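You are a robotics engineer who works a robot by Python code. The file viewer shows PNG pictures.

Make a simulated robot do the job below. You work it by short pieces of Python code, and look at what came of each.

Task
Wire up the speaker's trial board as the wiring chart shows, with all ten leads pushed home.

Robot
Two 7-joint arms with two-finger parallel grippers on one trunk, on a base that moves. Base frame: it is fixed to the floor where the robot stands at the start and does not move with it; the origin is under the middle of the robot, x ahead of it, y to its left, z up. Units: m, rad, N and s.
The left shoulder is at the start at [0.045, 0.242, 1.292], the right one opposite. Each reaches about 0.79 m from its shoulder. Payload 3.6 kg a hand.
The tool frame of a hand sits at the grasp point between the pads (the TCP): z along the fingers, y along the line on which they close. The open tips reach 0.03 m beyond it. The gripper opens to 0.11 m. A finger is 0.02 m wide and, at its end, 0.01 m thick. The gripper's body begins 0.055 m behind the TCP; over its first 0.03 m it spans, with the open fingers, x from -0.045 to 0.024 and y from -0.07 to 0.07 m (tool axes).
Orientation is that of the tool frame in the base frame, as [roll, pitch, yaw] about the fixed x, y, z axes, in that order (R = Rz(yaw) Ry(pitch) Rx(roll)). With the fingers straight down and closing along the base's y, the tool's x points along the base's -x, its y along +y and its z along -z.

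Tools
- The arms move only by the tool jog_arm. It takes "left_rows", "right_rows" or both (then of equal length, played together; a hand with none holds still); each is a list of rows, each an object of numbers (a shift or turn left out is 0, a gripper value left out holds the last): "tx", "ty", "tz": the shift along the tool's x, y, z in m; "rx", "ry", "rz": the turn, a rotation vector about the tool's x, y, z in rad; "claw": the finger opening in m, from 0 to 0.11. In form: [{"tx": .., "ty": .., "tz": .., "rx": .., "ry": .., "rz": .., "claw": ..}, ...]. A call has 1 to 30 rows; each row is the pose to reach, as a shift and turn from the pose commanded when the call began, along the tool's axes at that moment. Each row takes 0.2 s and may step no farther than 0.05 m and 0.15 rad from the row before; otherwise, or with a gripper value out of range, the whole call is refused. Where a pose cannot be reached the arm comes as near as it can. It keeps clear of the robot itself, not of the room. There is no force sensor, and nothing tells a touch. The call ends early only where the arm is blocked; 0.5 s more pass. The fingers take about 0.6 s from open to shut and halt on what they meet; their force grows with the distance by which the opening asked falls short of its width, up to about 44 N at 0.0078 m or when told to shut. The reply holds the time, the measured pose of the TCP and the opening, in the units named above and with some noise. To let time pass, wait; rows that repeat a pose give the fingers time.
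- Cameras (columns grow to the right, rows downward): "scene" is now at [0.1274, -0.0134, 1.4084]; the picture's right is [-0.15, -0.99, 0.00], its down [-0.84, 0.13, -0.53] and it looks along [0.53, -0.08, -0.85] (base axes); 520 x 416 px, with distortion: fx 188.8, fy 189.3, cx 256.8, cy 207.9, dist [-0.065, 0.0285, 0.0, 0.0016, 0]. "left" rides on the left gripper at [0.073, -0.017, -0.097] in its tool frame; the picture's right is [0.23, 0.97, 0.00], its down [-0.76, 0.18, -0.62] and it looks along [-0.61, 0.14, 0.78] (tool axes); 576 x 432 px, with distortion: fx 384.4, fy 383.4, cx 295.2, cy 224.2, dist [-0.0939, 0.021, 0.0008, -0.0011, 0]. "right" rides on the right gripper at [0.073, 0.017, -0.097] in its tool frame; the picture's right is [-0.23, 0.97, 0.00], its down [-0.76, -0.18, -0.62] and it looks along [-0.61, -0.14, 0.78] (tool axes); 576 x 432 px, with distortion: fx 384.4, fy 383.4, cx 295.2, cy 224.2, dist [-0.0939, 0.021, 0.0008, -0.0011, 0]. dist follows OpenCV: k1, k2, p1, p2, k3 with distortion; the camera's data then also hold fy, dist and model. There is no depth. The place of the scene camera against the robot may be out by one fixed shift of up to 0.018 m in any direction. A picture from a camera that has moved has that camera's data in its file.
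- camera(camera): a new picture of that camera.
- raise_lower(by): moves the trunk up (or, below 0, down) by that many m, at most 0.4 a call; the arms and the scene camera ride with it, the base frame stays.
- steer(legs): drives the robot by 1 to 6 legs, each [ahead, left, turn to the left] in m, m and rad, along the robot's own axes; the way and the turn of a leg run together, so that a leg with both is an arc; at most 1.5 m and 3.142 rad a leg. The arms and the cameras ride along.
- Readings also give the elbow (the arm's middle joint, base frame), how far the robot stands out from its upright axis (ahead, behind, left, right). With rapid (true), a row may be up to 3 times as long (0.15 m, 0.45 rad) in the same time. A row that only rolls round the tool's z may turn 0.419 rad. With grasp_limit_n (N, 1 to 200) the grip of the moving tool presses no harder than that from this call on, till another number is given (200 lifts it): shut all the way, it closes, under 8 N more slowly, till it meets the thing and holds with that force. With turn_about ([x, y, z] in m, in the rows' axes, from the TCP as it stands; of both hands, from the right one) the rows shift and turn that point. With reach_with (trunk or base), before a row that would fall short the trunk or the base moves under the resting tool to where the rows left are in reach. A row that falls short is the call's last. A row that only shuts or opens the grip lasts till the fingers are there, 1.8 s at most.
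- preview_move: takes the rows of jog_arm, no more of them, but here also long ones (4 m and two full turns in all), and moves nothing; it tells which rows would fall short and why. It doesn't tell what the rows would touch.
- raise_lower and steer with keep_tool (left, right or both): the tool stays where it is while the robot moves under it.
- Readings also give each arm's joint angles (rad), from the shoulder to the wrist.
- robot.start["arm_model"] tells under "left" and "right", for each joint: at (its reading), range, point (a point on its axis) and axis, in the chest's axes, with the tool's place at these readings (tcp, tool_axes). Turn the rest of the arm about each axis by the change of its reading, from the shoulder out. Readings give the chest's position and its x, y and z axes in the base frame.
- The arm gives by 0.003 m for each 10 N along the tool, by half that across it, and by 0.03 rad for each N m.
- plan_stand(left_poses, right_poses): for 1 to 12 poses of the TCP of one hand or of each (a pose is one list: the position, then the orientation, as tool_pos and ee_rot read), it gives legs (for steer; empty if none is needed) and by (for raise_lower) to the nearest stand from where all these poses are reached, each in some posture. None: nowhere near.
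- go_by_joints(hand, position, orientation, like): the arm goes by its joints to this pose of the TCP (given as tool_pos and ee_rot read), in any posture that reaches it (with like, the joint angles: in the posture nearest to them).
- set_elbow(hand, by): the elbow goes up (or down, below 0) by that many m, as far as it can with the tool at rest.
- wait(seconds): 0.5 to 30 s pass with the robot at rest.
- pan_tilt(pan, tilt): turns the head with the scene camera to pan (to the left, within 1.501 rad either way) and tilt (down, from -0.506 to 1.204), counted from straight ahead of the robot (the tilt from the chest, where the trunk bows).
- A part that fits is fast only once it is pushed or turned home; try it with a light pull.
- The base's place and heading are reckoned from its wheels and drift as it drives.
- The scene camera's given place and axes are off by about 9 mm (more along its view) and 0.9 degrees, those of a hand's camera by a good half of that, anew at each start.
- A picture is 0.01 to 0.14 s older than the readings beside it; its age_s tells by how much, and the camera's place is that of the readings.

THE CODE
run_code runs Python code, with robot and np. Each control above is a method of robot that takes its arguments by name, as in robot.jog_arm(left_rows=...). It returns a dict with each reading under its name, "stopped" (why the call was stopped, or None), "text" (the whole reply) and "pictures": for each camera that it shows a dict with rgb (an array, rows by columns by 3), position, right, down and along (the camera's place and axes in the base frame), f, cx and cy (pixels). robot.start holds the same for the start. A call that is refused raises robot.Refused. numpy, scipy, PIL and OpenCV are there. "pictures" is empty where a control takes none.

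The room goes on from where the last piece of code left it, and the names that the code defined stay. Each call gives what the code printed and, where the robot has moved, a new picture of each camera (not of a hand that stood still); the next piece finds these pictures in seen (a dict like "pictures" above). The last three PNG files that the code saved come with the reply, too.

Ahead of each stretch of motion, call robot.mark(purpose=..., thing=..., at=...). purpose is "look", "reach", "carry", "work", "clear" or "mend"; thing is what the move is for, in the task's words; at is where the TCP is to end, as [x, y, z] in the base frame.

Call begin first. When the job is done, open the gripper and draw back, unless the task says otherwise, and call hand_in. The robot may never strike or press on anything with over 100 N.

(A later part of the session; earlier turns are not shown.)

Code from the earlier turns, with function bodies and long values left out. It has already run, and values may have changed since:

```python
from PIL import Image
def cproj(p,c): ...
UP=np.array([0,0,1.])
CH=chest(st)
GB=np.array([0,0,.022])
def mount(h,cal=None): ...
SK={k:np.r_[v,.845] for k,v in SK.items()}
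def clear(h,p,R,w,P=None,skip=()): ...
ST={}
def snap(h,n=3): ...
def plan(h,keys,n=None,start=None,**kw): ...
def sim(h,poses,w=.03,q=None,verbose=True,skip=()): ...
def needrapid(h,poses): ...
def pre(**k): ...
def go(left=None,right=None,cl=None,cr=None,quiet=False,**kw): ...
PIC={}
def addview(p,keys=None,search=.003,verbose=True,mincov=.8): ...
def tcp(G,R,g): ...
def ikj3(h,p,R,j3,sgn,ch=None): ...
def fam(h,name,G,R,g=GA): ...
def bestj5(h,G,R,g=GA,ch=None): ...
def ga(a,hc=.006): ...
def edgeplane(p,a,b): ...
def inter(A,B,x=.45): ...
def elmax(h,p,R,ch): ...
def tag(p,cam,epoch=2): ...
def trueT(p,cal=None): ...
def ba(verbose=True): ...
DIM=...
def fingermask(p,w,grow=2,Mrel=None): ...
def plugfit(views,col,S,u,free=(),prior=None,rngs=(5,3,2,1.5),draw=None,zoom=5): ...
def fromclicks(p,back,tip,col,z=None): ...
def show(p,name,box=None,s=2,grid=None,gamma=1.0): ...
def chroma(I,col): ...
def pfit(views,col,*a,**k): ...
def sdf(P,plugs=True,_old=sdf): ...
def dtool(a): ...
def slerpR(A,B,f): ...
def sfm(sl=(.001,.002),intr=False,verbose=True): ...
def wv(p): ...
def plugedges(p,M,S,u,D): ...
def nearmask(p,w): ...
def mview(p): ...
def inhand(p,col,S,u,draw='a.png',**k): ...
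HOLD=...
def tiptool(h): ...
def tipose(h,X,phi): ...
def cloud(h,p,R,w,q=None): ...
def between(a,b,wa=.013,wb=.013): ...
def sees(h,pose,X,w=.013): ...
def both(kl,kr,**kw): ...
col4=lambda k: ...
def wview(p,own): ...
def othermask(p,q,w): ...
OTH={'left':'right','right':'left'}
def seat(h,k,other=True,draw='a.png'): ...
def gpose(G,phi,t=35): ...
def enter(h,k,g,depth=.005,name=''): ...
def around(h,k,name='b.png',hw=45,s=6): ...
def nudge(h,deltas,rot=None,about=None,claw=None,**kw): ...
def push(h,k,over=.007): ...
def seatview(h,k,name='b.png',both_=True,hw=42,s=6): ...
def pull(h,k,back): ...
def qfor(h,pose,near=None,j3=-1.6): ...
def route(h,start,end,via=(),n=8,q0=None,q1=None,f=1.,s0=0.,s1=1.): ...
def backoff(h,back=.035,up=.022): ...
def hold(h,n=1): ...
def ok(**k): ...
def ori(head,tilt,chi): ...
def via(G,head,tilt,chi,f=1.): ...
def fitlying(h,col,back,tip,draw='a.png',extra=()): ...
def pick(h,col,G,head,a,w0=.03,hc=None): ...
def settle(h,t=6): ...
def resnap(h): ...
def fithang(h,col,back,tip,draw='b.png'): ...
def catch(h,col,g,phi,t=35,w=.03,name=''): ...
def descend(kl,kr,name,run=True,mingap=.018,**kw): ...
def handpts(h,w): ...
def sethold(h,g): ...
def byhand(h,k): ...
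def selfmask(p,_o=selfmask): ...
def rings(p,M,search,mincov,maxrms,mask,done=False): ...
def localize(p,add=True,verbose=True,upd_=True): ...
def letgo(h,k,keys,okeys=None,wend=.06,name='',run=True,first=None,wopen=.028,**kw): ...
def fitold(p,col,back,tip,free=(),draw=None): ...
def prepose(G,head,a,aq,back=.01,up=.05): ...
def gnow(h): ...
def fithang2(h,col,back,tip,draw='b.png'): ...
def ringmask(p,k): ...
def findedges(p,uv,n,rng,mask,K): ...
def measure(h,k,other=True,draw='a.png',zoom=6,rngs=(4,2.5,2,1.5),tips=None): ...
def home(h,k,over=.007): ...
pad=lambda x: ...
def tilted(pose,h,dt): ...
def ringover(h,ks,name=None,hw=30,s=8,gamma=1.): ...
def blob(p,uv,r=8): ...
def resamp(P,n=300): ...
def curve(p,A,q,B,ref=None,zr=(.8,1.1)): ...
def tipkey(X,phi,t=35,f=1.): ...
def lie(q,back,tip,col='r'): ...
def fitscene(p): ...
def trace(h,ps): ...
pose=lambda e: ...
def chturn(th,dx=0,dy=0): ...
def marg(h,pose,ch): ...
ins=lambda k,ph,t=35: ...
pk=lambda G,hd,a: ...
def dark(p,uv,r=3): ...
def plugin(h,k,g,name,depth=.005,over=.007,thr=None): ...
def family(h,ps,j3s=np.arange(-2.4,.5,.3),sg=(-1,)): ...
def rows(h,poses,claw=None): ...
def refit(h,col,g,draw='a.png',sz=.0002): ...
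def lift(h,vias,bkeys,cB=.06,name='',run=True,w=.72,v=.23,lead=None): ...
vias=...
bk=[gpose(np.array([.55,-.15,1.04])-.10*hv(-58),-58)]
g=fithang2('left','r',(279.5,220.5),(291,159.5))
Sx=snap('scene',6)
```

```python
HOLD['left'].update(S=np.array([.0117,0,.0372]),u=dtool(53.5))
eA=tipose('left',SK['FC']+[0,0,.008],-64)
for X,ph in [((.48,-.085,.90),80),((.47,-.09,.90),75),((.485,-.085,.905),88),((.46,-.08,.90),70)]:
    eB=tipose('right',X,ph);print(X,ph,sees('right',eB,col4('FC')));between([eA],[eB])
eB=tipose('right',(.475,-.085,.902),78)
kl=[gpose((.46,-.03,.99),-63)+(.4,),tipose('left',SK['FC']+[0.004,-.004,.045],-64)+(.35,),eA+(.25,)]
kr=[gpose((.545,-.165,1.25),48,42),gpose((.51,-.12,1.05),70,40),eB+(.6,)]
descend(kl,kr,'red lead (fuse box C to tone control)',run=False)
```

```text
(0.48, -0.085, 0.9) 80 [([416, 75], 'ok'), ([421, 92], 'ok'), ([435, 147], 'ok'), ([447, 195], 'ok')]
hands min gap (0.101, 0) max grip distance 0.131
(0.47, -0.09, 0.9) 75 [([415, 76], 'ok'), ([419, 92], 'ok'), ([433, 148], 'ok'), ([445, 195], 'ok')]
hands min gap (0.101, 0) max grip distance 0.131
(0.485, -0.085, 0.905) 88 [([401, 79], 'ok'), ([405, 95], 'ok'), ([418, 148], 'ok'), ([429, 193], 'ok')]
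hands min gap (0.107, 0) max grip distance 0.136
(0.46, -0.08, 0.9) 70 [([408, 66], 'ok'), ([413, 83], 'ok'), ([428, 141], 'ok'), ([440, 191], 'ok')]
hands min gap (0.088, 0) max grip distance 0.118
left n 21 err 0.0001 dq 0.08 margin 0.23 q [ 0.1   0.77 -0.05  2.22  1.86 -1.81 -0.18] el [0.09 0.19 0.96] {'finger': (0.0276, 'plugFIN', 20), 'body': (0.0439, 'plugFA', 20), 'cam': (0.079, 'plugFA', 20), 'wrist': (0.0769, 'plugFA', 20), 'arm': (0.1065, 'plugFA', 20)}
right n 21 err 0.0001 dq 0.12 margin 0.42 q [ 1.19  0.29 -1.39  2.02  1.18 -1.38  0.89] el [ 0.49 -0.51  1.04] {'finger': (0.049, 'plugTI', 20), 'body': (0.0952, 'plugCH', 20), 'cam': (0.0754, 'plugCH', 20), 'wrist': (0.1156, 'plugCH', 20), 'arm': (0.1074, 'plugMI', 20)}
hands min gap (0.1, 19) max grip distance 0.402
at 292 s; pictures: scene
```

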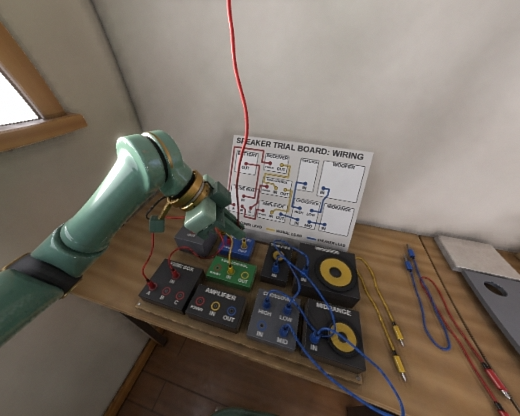

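```python
eB=tipose('right',SK['TP']+[0,0,.008],48)
eA=tipose('left',SK['FC']+[0.002,-.004,.045],-60)
print(sees('left',eA,col4('TP')),sees('right',eB,col4('TP')))
kl=[gpose((.46,-.085,1.015),-62)+(.45,),gpose((.432,-.03,.97),-61)+(.25,),eA+(.2,)]
kr=[gpose((.565,-.105,1.26),30,42),gpose((.555,-.055,1.06),36,42),tipose('right',SK['TP']+[0.0,-.002,.06],47)+(.7,),eB+(.4,)]
descend(kl,kr,'red lead (fuse box C to tone control)',run=False)
a,b=both(kl,kr)
for x,y in zip(a,b):
    A_=y[0]+y[1]@GB;B_=x[0]+x[1]@GB;print(A_.round(3),B_.round(3),'b %.0f'%np.degrees(np.arctan2(*(B_-A_)[1::-1])))
```

```text
[([393, 147], 'ok'), ([392, 162], 'ok'), ([387, 213], 'hid'), ([383, 256], 'hid')] [([278, 96], 'ok'), ([282, 122], 'hid'), ([296, 213], 'hid'), ([308, 292], 'hid')]
left n 23 err 0.0001 dq 0.05 margin 0.14 q [ 0.16  0.85 -0.05  2.31  1.89 -1.78 -0.01] el [0.1  0.21 0.98] {'finger': (0.0456, 'plugFIN', 22), 'body': (0.0808, 'plugFA', 22), 'cam': (0.1018, 'plugFA', 22), 'wrist': (0.1138, 'plugFA', 22), 'arm': (0.1141, 'plugFA', 0)}
right n 23 err 0.0001 dq 0.11 margin 0.42 q [ 1.47  0.02 -1.81  1.72  0.96 -1.33  1.73] el [ 0.51 -0.42  1.11] {'finger': (0.0019, 'plugTI', 22), 'body': (0.0566, 'plugTI', 22), 'cam': (0.0534, 'A', 22), 'wrist': (0.085, 'plugCH', 22), 'arm': (0.1024, 'plugCH', 22)}
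hands min gap (0.034, 15) max grip distance 0.402
[ 0.525 -0.173  1.433] [ 0.524 -0.12   1.034] b 91
[ 0.526 -0.17   1.426] [ 0.52  -0.118  1.033] b 96
[ 0.53  -0.164  1.41 ] [ 0.511 -0.113  1.03 ] b 110
[ 0.536 -0.153  1.383] [ 0.498 -0.106  1.026] b 129
[ 0.544 -0.14   1.35 ] [ 0.482 -0.097  1.021] b 145
[ 0.552 -0.126  1.312] [ 0.469 -0.088  1.016] b 156
[ 0.558 -0.113  1.275] [ 0.459 -0.08   1.01 ] b 161
[ 0.561 -0.1    1.236] [ 0.453 -0.071  1.004] b 165
[ 0.561 -0.09   1.198] [ 0.449 -0.063  0.997] b 167
[ 0.56  -0.079  1.158] [ 0.445 -0.055  0.991] b 168
[ 0.558 -0.07   1.12 ] [ 0.441 -0.047  0.984] b 169
[ 0.554 -0.062  1.082] [ 0.437 -0.04   0.978] b 169
[ 0.55  -0.057  1.049] [ 0.434 -0.032  0.971] b 168
[ 0.543 -0.053  1.018] [ 0.431 -0.026  0.964] b 166
[ 0.536 -0.051  0.991] [ 0.429 -0.02   0.957] b 164
[ 0.529 -0.05   0.964] [ 0.428 -0.015  0.951] b 161
[ 0.524 -0.049  0.941] [ 0.426 -0.009  0.944] b 158
[ 0.521 -0.048  0.92 ] [ 0.425 -0.004  0.937] b 155
[ 0.52  -0.047  0.904] [0.423 0.001 0.931] b 153
[ 0.52  -0.047  0.891] [0.422 0.006 0.925] b 152
[ 0.52  -0.046  0.885] [0.421 0.009 0.922] b 151
[ 0.52  -0.046  0.882] [0.421 0.01  0.92 ] b 151
[ 0.52  -0.046  0.881] [0.421 0.01  0.92 ] b 150
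at 292 s; pictures: scene
```

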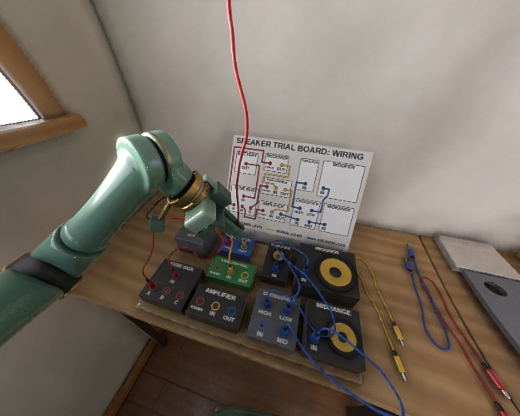

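```python
eB=tipose('right',SK['TP']+[0,0,.008],36);e0=tipose('right',SK['TP']+[0,0,-.0093],36)
print(clear('right',*e0,.0105),marg('right',e0,CH))
for X,ph in [((.415,.04,.895),-58),((.41,.05,.90),-55),((.43,.045,.93),-55),((.405,.035,.885),-55)]:
    eA=tipose('left',X,ph);print(X,ph,sees('left',eA,col4('TP')),marg('left',eA,CH));between([eA],[eB])
eA=tipose('left',(.412,.045,.897),-57)
kl=[gpose((.46,-.05,1.02),-62)+(.6,),gpose((.422,.035,.975),-59)+(.3,),eA+(.15,)]
kr=[gpose((.57,-.11,1.26),28,42),gpose((.56,-.06,1.06),32,42),tipose('right',SK['TP']+[-.001,.002,.06],36)+(.7,),eB+(.4,)]
descend(kl,kr,'red lead (fuse box C to tone control)',run=False)
a,b=both(kl,kr)
for x,y in list(zip(a,b))[::2]:
    A_=y[0]+y[1]@GB;B_=x[0]+x[1]@GB;print(A_.round(3),B_.round(3),'b %.0f'%np.degrees(np.arctan2(*(B_-A_)[1::-1])))
```

```text
{'finger': (0.0054, 'plugTI'), 'body': (0.0479, 'plugTI'), 'cam': (0.0361, 'A'), 'wrist': (0.0808, 'A')} (0.37, 2)
(0.415, 0.04, 0.895) -58 [([360, 155], 'hid'), ([358, 169], 'hid'), ([353, 215], 'hid'), ([348, 254], 'hid')] (0.23, 4)
hands min gap (0.055, 0) max grip distance 0.140
(0.41, 0.05, 0.9) -55 [([345, 154], 'hid'), ([343, 167], 'hid'), ([337, 212], 'hid'), ([333, 249], 'hid')] (0.21, 4)
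hands min gap (0.065, 0) max grip distance 0.152
(0.43, 0.045, 0.93) -55 [([339, 109], 'ok'), ([337, 122], 'hid'), ([331, 165], 'hid'), ([326, 202], 'hid')] (0.23, 4)
hands min gap (0.048, 0) max grip distance 0.148
(0.405, 0.035, 0.885) -55 [([362, 170], 'hid'), ([360, 184], 'hid'), ([355, 230], 'hid'), ([350, 270], 'hid')] (0.18, 4)
hands min gap (0.056, 0) max grip distance 0.142
left n 25 err 0.0003 dq 0.07 margin 0.19 q [ 0.05  0.86  0.12  2.29  1.96 -1.82 -0.05] el [0.08 0.21 0.99] {'finger': (0.0408, 'plugFIN', 24), 'body': (0.0873, 'plugFA', 24), 'cam': (0.1254, 'plugFA', 24), 'wrist': (0.1247, 'plugFA', 24), 'arm': (0.1109, 'wall', 12)}
right n 25 err 0.0001 dq 0.09 margin 0.32 q [ 1.52 -0.09 -1.88  1.67  1.04 -1.49  2.04] el [ 0.5  -0.39  1.12] {'finger': (0.0046, 'plugTI', 24), 'body': (0.061, 'plugTI', 24), 'cam': (0.0534, 'A', 24), 'wrist': (0.098, 'plugTI', 24), 'arm': (0.1118, 'plugCH', 24)}
hands min gap (0.059, 20) max grip distance 0.402
[ 0.525 -0.173  1.433] [ 0.524 -0.12   1.034] b 91
[ 0.529 -0.167  1.415] [ 0.512 -0.107  1.031] b 106
[ 0.543 -0.148  1.363] [ 0.484 -0.076  1.025] b 129
[ 0.559 -0.123  1.293] [ 0.459 -0.045  1.016] b 142
[ 0.566 -0.101  1.223] [ 0.447 -0.022  1.005] b 146
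[ 0.565 -0.083  1.151] [ 0.438 -0.001  0.994] b 147
[ 0.559 -0.066  1.082] [0.429 0.02  0.983] b 146
[ 0.547 -0.055  1.024] [0.422 0.034 0.971] b 145
[ 0.532 -0.049  0.974] [0.419 0.038 0.959] b 142
[ 0.521 -0.045  0.93 ] [0.416 0.041 0.947] b 141
[ 0.519 -0.044  0.899] [0.414 0.043 0.935] b 140
[ 0.519 -0.045  0.884] [0.412 0.044 0.927] b 140
[ 0.519 -0.045  0.881] [0.412 0.045 0.925] b 140
at 292 s; pictures: scene
```

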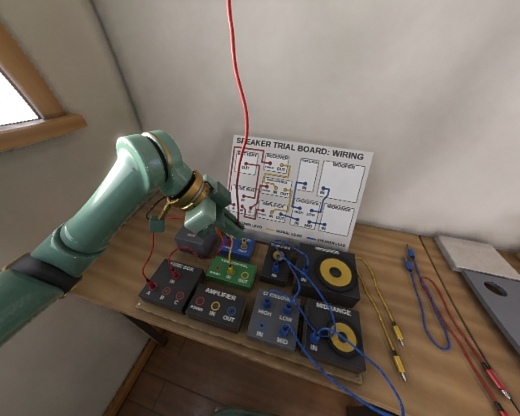

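```python
eA=tipose('left',(.412,.038,.895),-70);print(sees('left',eA,col4('TP')))
kl=[gpose((.455,-.065,1.02),-63)+(.6,),gpose((.42,.02,.975),-67)+(.3,),eA+(.15,)]
descend(kl,kr,'red lead (fuse box C to tone control)',run=True)
g=measure('right','TP',zoom=8)
Image.fromarray(np.hstack([ringover('right',['TP']),ringover('left',['TP'])])).save('b.png')
```

```text
[([402, 156], 'ok'), ([400, 170], 'ok'), ([397, 218], 'hid'), ([393, 259], 'hid')]
left n 25 err 0.0002 dq 0.07 margin 0.18 q [ 0.17  0.88  0.01  2.2   2.1  -1.91 -0.2 ] el [0.1  0.21 0.99] {'finger': (0.0393, 'plugFIN', 24), 'body': (0.084, 'plugFA', 24), 'cam': (0.1128, 'plugFA', 24), 'wrist': (0.1186, 'plugFA', 24), 'arm': (0.1132, 'wall', 12)}
right n 25 err 0.0001 dq 0.09 margin 0.32 q [ 1.52 -0.09 -1.88  1.67  1.04 -1.49  2.04] el [ 0.5  -0.39  1.12] {'finger': (0.0046, 'plugTI', 24), 'body': (0.061, 'plugTI', 24), 'cam': (0.0534, 'A', 24), 'wrist': (0.098, 'plugTI', 24), 'arm': (0.1118, 'plugCH', 24)}
hands min gap (0.055, 19) max grip distance 0.402
left t 297.5 p [0.4064 0.0512 0.942 ] err mm [-1.3  1.2  0.8] rot mrad [ 0.5  2.3 -1. ] w 0.0104 q [ 0.17  0.86  0.03  2.21  2.12 -1.94 -0.18] el [0.11 0.21 0.99] rd [0.3 0.1 1.1]
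right t 297.5 p [ 0.5075 -0.0586  0.8966] err mm [ 0.3 -5.2 -1.4] rot mrad [-6.1 -3.1  2.2] w 0.0102 q [ 1.49 -0.07 -1.85  1.68  1.03 -1.52  2.02] el [ 0.5  -0.39  1.11] rd [ 0.1  2.5 -0.4]
["left joints allow a turn about the tool's z of: [3.316, -3.491]", "right joints allow a turn about the tool's z of: [1.745, -5.411]"]
left loc ['FB', 'FC', 'FIN', 'AP', 'AI', 'AO', 'TP', 'RP', 'RO'] [ 1.2 -1.   0.6  0.3  0.7 -0.7] px [0.42 0.08 0.34 0.22 0.23 0.14 0.03 0.1  0.06]
right loc ['FIN', 'TP', 'TI', 'TO', 'RO'] [ 0.8  1.4  0.4  0.3  1.  -1.5] px [0.41 0.06 0.13 0.04 0.06]
right TP tip off mm [ 1.06 -4.    7.15] tilt deg [0.8 0.2] in hand [ 6.3  0.  42. ] 39.6 0.0 res [(28, 0.22), (14, 0.44)] sd [0.17 0.1  0.1 ]
at 298 s; pictures: scene, right, left, a.png, b.png
```

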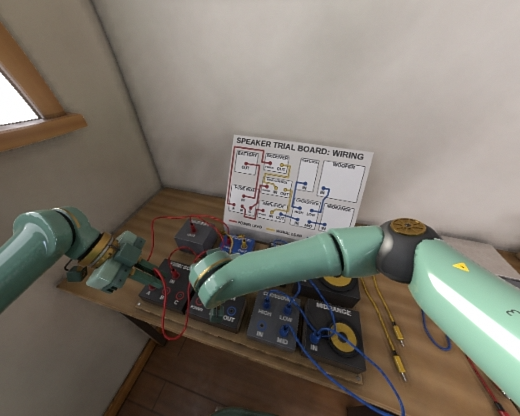

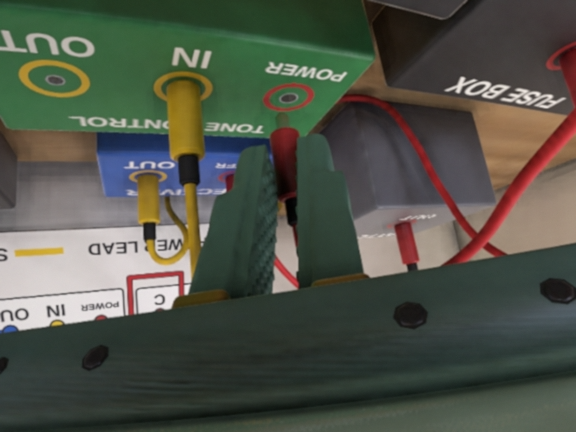

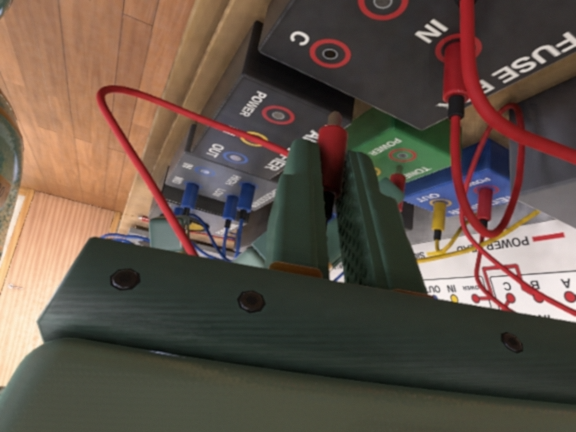

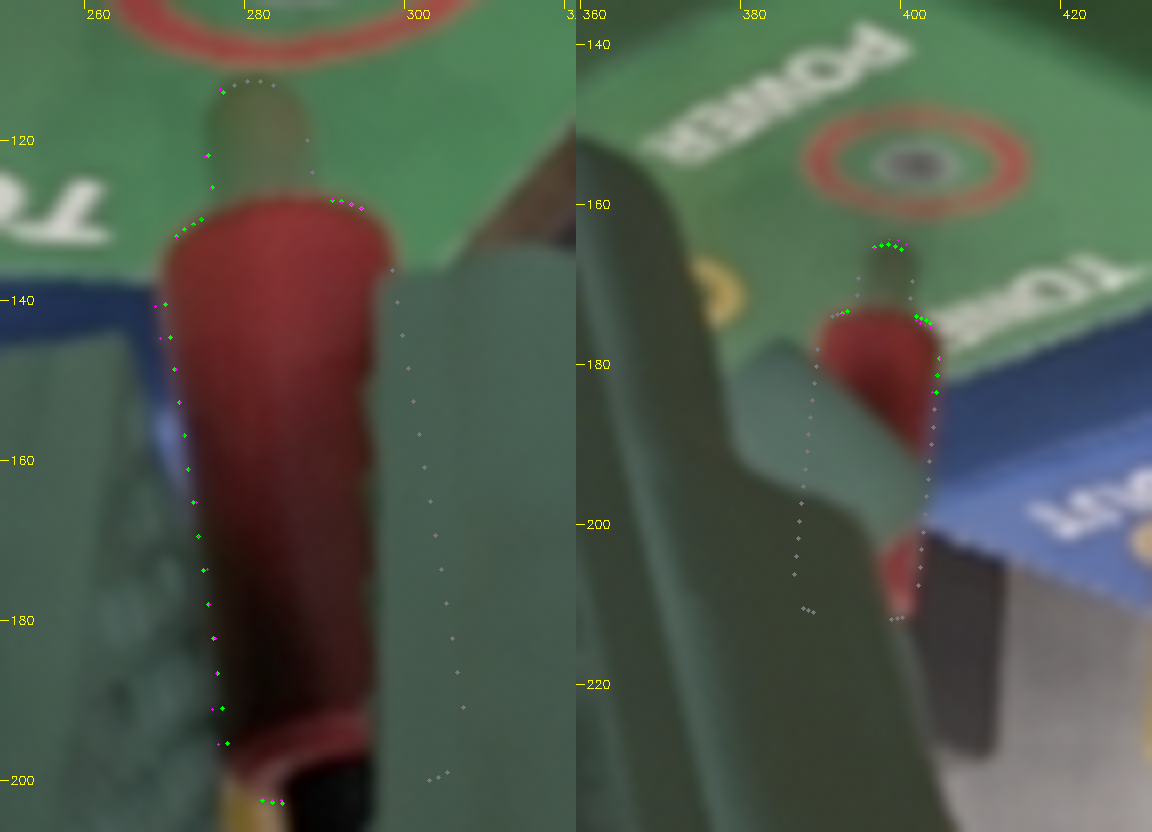

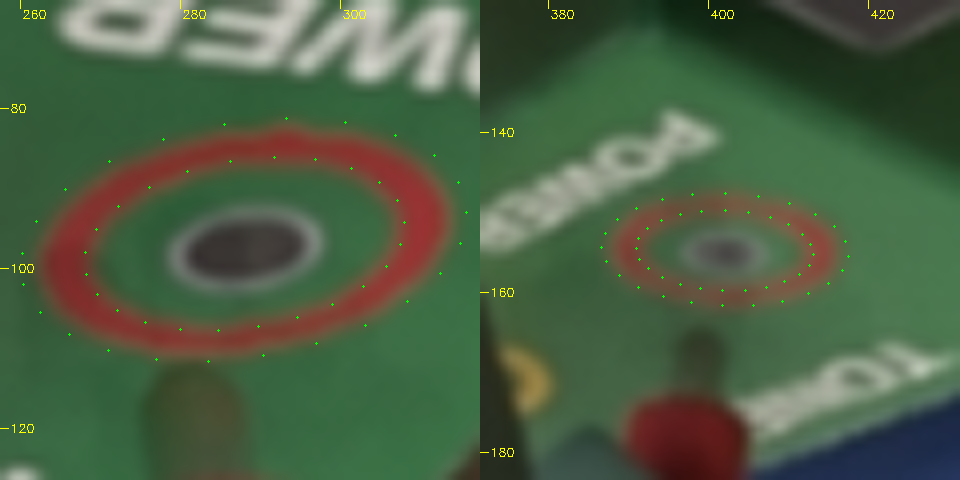

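```python
plugin('right','TP',g,'red plug into tone control POWER',depth=.004,thr=.0018)
```

```text
["right joints allow a turn about the tool's z of: [1.745, -5.411]"]
right t 298.8 moved [-0.67  4.26 -9.09] asked [ -0.39   4.18 -10.84] rot [-4.6 11.7 -0.7] w 0.0102 rings 5
tip by hand [-0.13  0.04 -2.21]
depth -2.2 slip 1.5
CHECK
at 299 s; pictures: scene, right, b.png
```

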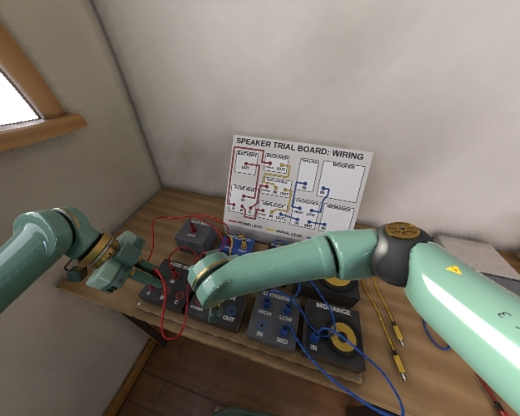

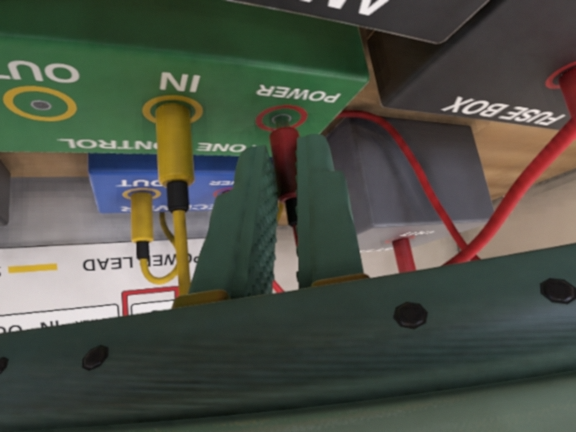

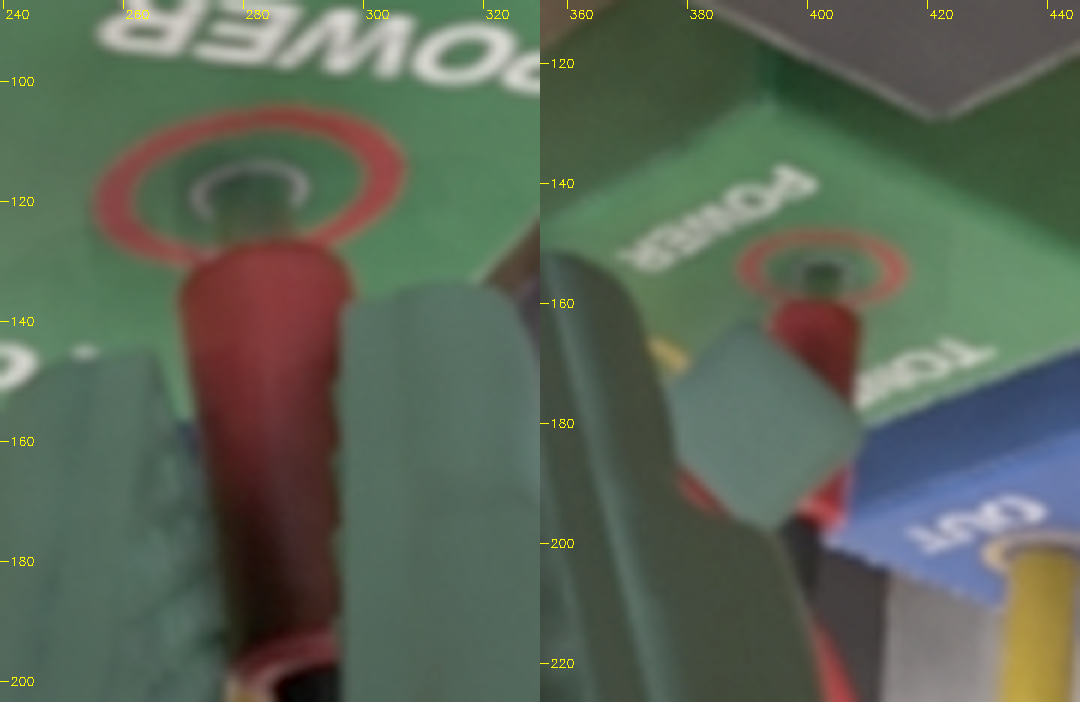

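```python
home('right','TP',.007)
Sx=snap('scene',6);fitscene(Sx);show(Sx,'a.png',(120,230,260,360),7,10,.75)
```

```text
["right joints allow a turn about the tool's z of: [1.745, -5.411]"]
right t 299.8 moved [-0.68 -0.13 -7.06] asked [  0.     0.   -14.09] rot [  8.8 -15.1  -0.8] w 0.0102 rings 3
shoulder by hand [-0.29  0.22  0.42]
["right joints allow a turn about the tool's z of: [1.745, -5.411]"]
right t 300.4 moved [0.72 0.23 0.24] asked [0.   0.   8.72] rot [-7.  13.9  0.9] w 0.0102 rings 4
shoulder by hand [-0.08  0.22  0.31]
scene 5 [ 1.   1.3 -1.5 -0.3  0.3 -0.4]
at 300 s; pictures: scene, right, b.png, a.png
```

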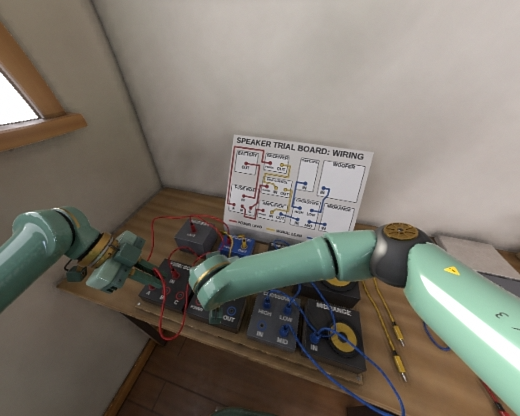

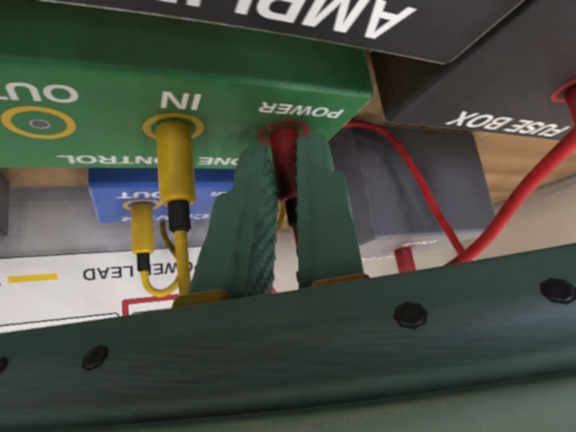

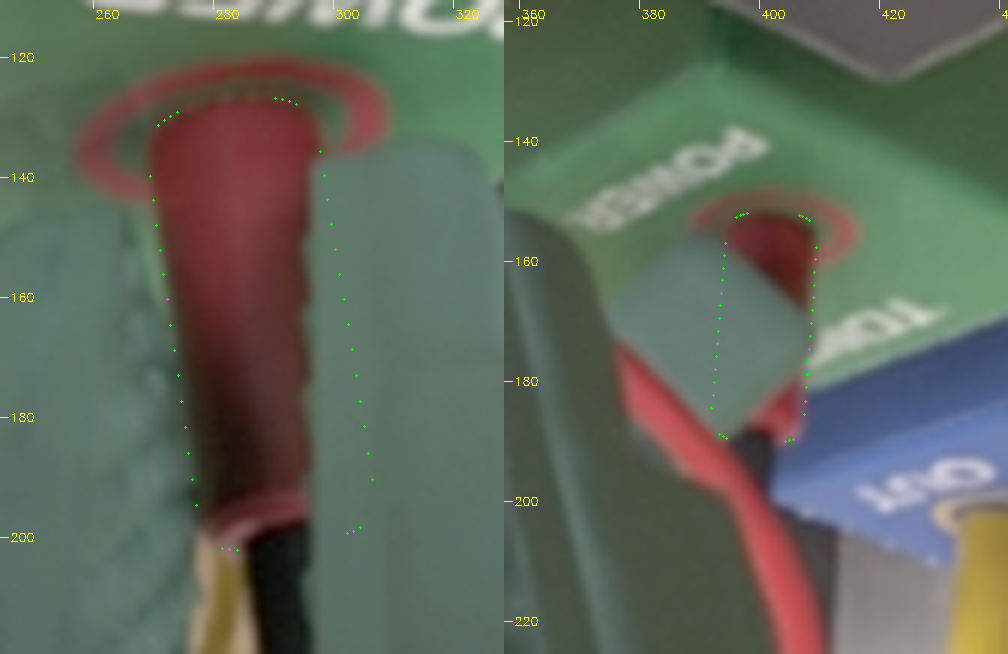

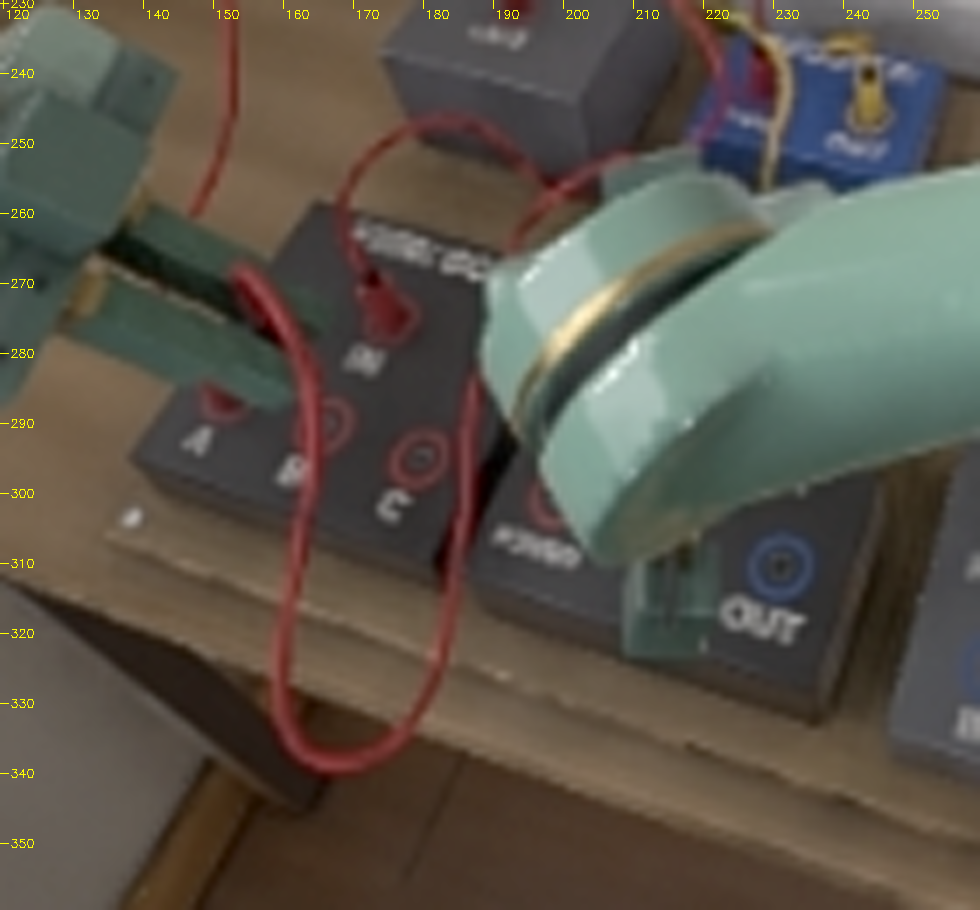

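```python
PIC['right']=snap('right',6);localize(PIC['right'],add=False);PIC['left']=snap('left',6);localize(PIC['left'],add=False)
gs=seat('right','TP')
gi=pfit([mview(PIC['right'])],'r',HOLD['right']['S'],HOLD['right']['u'],prior=lambda S,u:np.r_[(S-HOLD['right']['S'])/.001,(u-HOLD['right']['u'])/.02],rngs=(3,2,1.5)) if False else None
print(SK['TP'],SK['TI'],SK['TO'])
```

```text
right loc ['TP', 'TI', 'TO', 'RO'] [-0.3  1.6 -0.7  0.6 -0.3 -0.9] px [0.28 0.33 0.01 0.48]
left loc ['FB', 'FC', 'FIN', 'AI', 'AO', 'RP', 'RO'] [ 1.2 -1.   0.6  0.3  0.7 -0.6] px [0.35 0.04 0.38 0.15 0.08 0.13 0.15]
right TP gap mm [-0.27 -0.05  0.35] by hand [-0.09  0.22  0.31] [(25, 0.14), (12, 0.16)]
[ 0.5256 -0.0401  0.8445] [ 0.5279 -0.0821  0.8445] [ 0.5301 -0.1241  0.8445]
at 300 s; pictures: a.png
```

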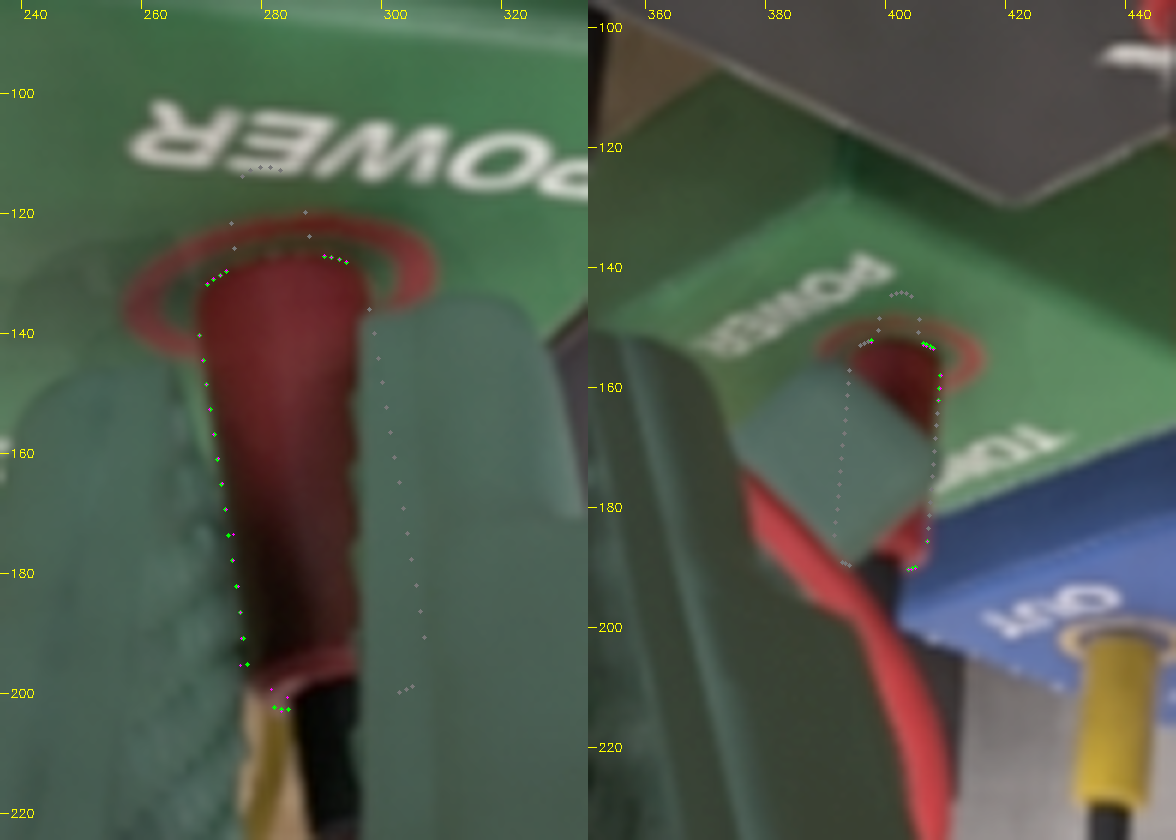

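```python
bL=PIC['left']
robot.mark(purpose='work',thing='red plug into tone control POWER',at=ST['right']['p'].tolist())
nudge('right',[-UP*.006,-UP*.0113,-UP*.0113,-UP*.005,-UP*.0008]);print(byhand('right','TP')*1e3)
PIC['right']=snap('right',6);localize(PIC['right'],add=False);PIC['left']=snap('left',6);localize(PIC['left'],add=False)
gs=seat('right','TP',draw=None)
a=show(bL,None,(380,140,425,200),10,10,.7);b=show(PIC['left'],None,(380,140,425,200),10,10,.7);Image.fromarray(np.hstack([a,b])).save('b.png')
```

```text
["right joints allow a turn about the tool's z of: [1.745, -5.411]"]
right t 301.8 moved [ 0.49  0.45 -0.31] asked [ 0.   0.  -0.8] rot [-1.3 -2.2 -1.3] w 0.0102 rings 4
[0.5053 0.5907 0.0277]
right loc ['TP', 'TI', 'TO', 'RO'] [-0.2  1.8 -0.7  0.3 -0.1 -0.7] px [0.18 0.31 0.01 0.41]
left loc ['FC', 'FIN', 'AP', 'AI', 'AO', 'RP', 'RO'] [ 1.3 -1.   0.6 -0.   1.1 -0.9] px [0.06 0.41 0.21 0.11 0.07 0.08 0.07]
right TP gap mm [-0.16  0.08  0.28] by hand [0.51 0.59 0.03] [(25, 0.11), (11, 0.15)]
at 302 s; pictures: scene, b.png
```

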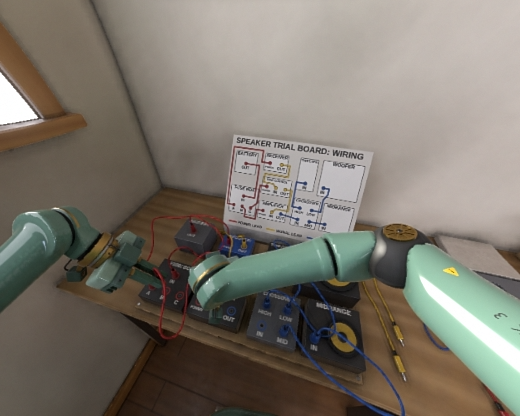

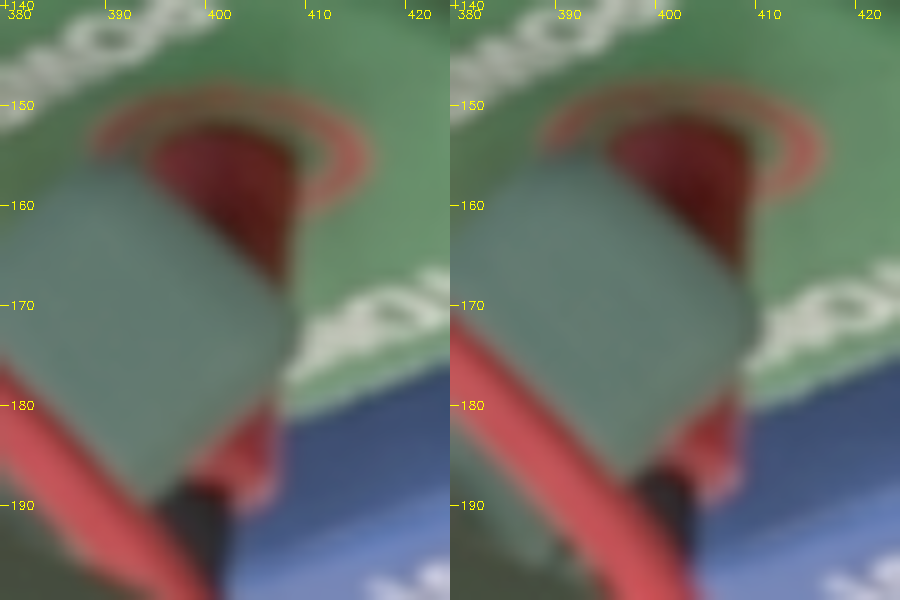

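```python
eA=tipose('left',SK['FC']+[0,0,.008],-66)
vw=gpose((.485,-.105,.955),76)
print(sees('right',vw,col4('FC'),.05),sees('left',eA,col4('FC')))
keys=[backoff('right',.034,.034),gpose((.478,-.085,.95),52,38),vw+(.8,)]
r=letgo('right','TP',keys,[tipose('left',SK['FC']+[-.002,.006,.03],-67),eA+(.5,)],name='red plug to fuse box C',wopen=.021,wend=.05)
g=measure('left','FC',zoom=8)
Image.fromarray(np.hstack([ringover('right',['FC']),ringover('left',['FC'])])).save('b.png')
```

```text
[([431, 61], 'ok'), ([436, 76], 'ok'), ([451, 124], 'ok'), ([464, 167], 'ok')] [([338, 96], 'ok'), ([334, 121], 'hid'), ([322, 208], 'hid'), ([311, 287], 'hid')]
left n 13 err 0.0001 dq 0.06 margin 0.30 q [ 0.11  0.72 -0.02  2.2   1.9  -1.9  -0.19] el [0.1  0.18 0.95] {'finger': (0.0272, 'plugFIN', 11), 'body': (0.044, 'plugFA', 12), 'cam': (0.0768, 'plugFA', 12), 'wrist': (0.0763, 'plugFA', 12), 'arm': (0.1059, 'plugFA', 12)}
right n 13 err 0.0001 dq 0.19 margin 0.31 q [ 1.68  0.29 -1.74  2.01  1.34 -1.11  1.07] el [ 0.53 -0.5   1.17] {'finger': (0.0003, 'plugTI', 0), 'body': (0.0471, 'plugTI', 0), 'cam': (0.0375, 'A', 0), 'wrist': (0.0819, 'A', 0), 'arm': (0.0963, 'plugCH', 0)}
hands min gap (0.049, 0) max grip distance 0.154
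left t 305.1 p [0.4116 0.028  0.8998] err mm [-1.6  2.  -0.9] rot mrad [-2.2  1.4  1.7] w 0.0104 q [ 0.1   0.71 -0.01  2.2   1.9  -1.9  -0.19] el [0.1  0.17 0.96] rd [-0.7  0.4  0.7]
right t 305.1 p [ 0.4826 -0.1183  0.9719] err mm [ 0.7 -1.1 -1.1] rot mrad [3.4 4.7 3. ] w 0.0504 q [ 1.67  0.29 -1.74  2.    1.34 -1.09  1.07] el [ 0.53 -0.5   1.18] rd [-0.6  1.4  1.4]
["left joints allow a turn about the tool's z of: [3.142, -3.316]", "right joints allow a turn about the tool's z of: [1.92, -6.109]"]
right loc ['FIN', 'BO', 'AP', 'TP', 'TI', 'RP', 'RO'] [ 0.5  0.3  0.8 -0.5  0.7  0.1] px [1.15 0.31 0.04 0.05 0.2  0.08 0.08]
left loc ['FB', 'FC', 'FIN', 'AP', 'AI', 'AO', 'RO'] [ 1.8 -0.8  0.2 -0.1  0.7 -0.9] px [0.03 0.08 0.42 0.52 0.32 0.21 0.04]
left FC tip off mm [0.2  1.27 7.16] tilt deg [0.3 0.2] in hand [11.8  0.1 37.3] 36.7 0.6 res [(28, 0.45), (27, 0.54)] sd [0.11 0.16 0.07]
at 305 s; pictures: scene, right, left, a.png, b.png
```

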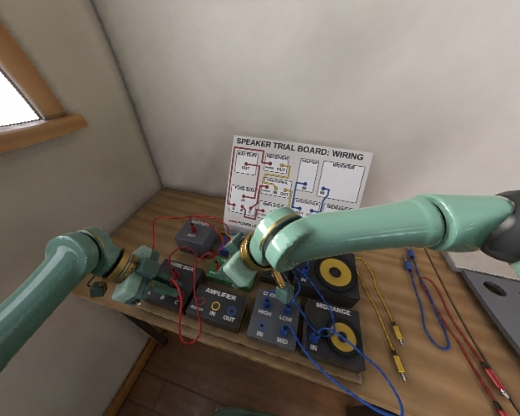

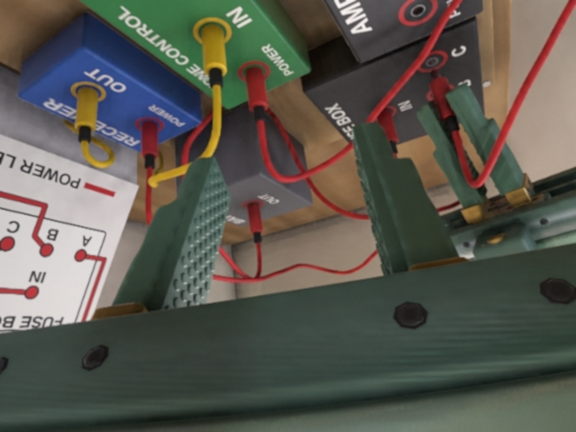

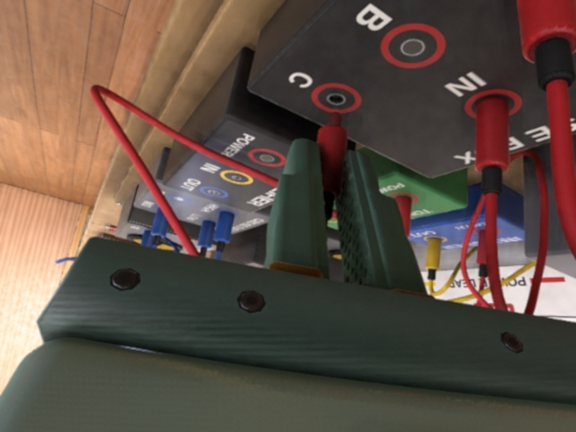

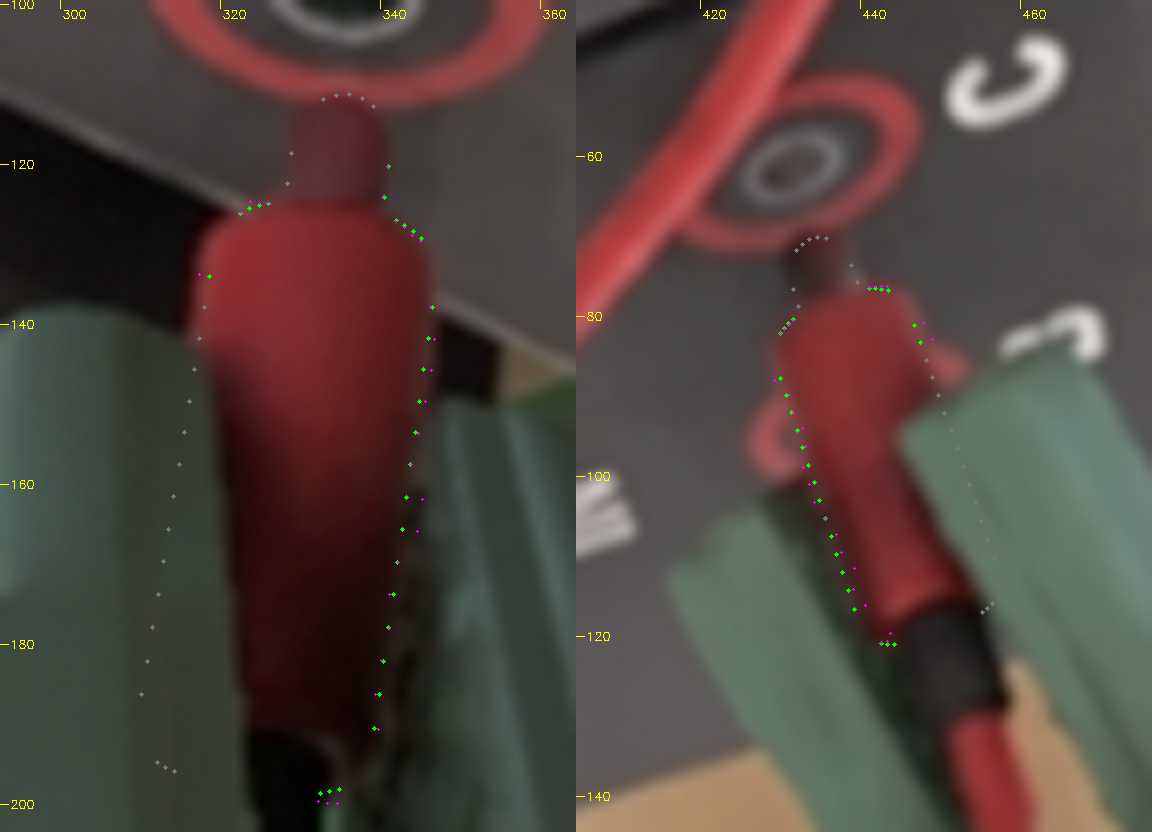

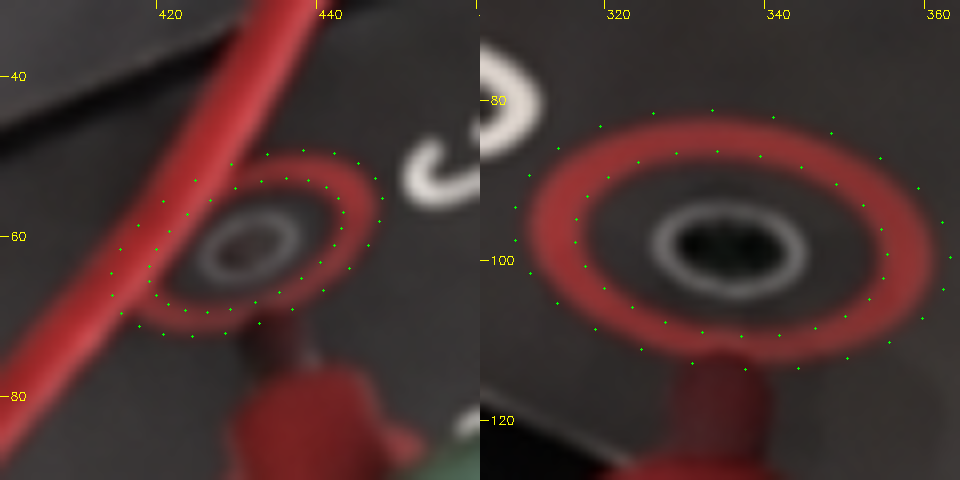

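```python
def plugin(h,k,g,name,depth=.005,over=.007,thr=None):
    sethold(h,g);p0=PIC[h];enter(h,k,g,depth,name);Lp=DIM[HOLD[h]['col']]['Lp'];z=byhand(h,k)[2]-Lp
    # slip: how far the plug's body has moved in the own picture
    H=HOLD[h];e=plugedges(p0,mount(h),H['S'],H['u'],dict(DIM[H['col']],Lp0=.01))[0];uv=cproj(p0,(H['S']-H['u']*.02-mount(h)[:3,3])@mount(h)[:3,:3]);x,y=uv.round().astype(int)
    A=chroma(p0['rgb'].astype(float),H['col']);B=chroma(PIC[h]['rgb'].astype(float),H['col']);w=A[y-5:y+45,x-8:x+8]
    sc=[((w/w.std()-(lambda v:v/v.std())(B[y-5+d:y+45+d,x-8:x+8]))**2).mean() for d in range(-6,7)];slip=(np.argmin(sc)-6)*.0004
    print('depth %.1f slip %.1f'%(z*1e3,slip*1e3))
    if z<-(thr or depth-.0013) and abs(slip)<.0012 and PIC[h]['nr']>=1: home(h,k,over)
    else: print('CHECK');resnap(OTH[h]);around(h,k)
plugin('left','FC',g,'red plug into fuse box C',depth=.004,over=.0075,thr=.0018)
```

```text
["left joints allow a turn about the tool's z of: [3.142, -3.316]"]
left t 306.4 moved [ -0.36  -1.09 -10.32] asked [ -0.2   -1.27 -11.16] rot [ 1.3 -2.1  2. ] w 0.0105 rings 6
tip by hand [-0.12  0.21 -3.16]
depth -3.2 slip 0.4
["left joints allow a turn about the tool's z of: [3.142, -3.316]"]
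left t 307.2 moved [-0.12 -0.09 -6.3 ] asked [  0.     0.   -13.64] rot [ -5.6 -11.1   0.5] w 0.0105 rings 4
shoulder by hand [ 0.18 -0.1  -0.03]
["left joints allow a turn about the tool's z of: [3.142, -3.316]"]
left t 307.9 moved [ 0.35 -0.17  0.22] asked [0.   0.   8.77] rot [ 6.5 11.4  1.3] w 0.0105 rings 4
shoulder by hand [ 0.12 -0.02  0.05]
at 308 s; pictures: scene, left, b.png
```

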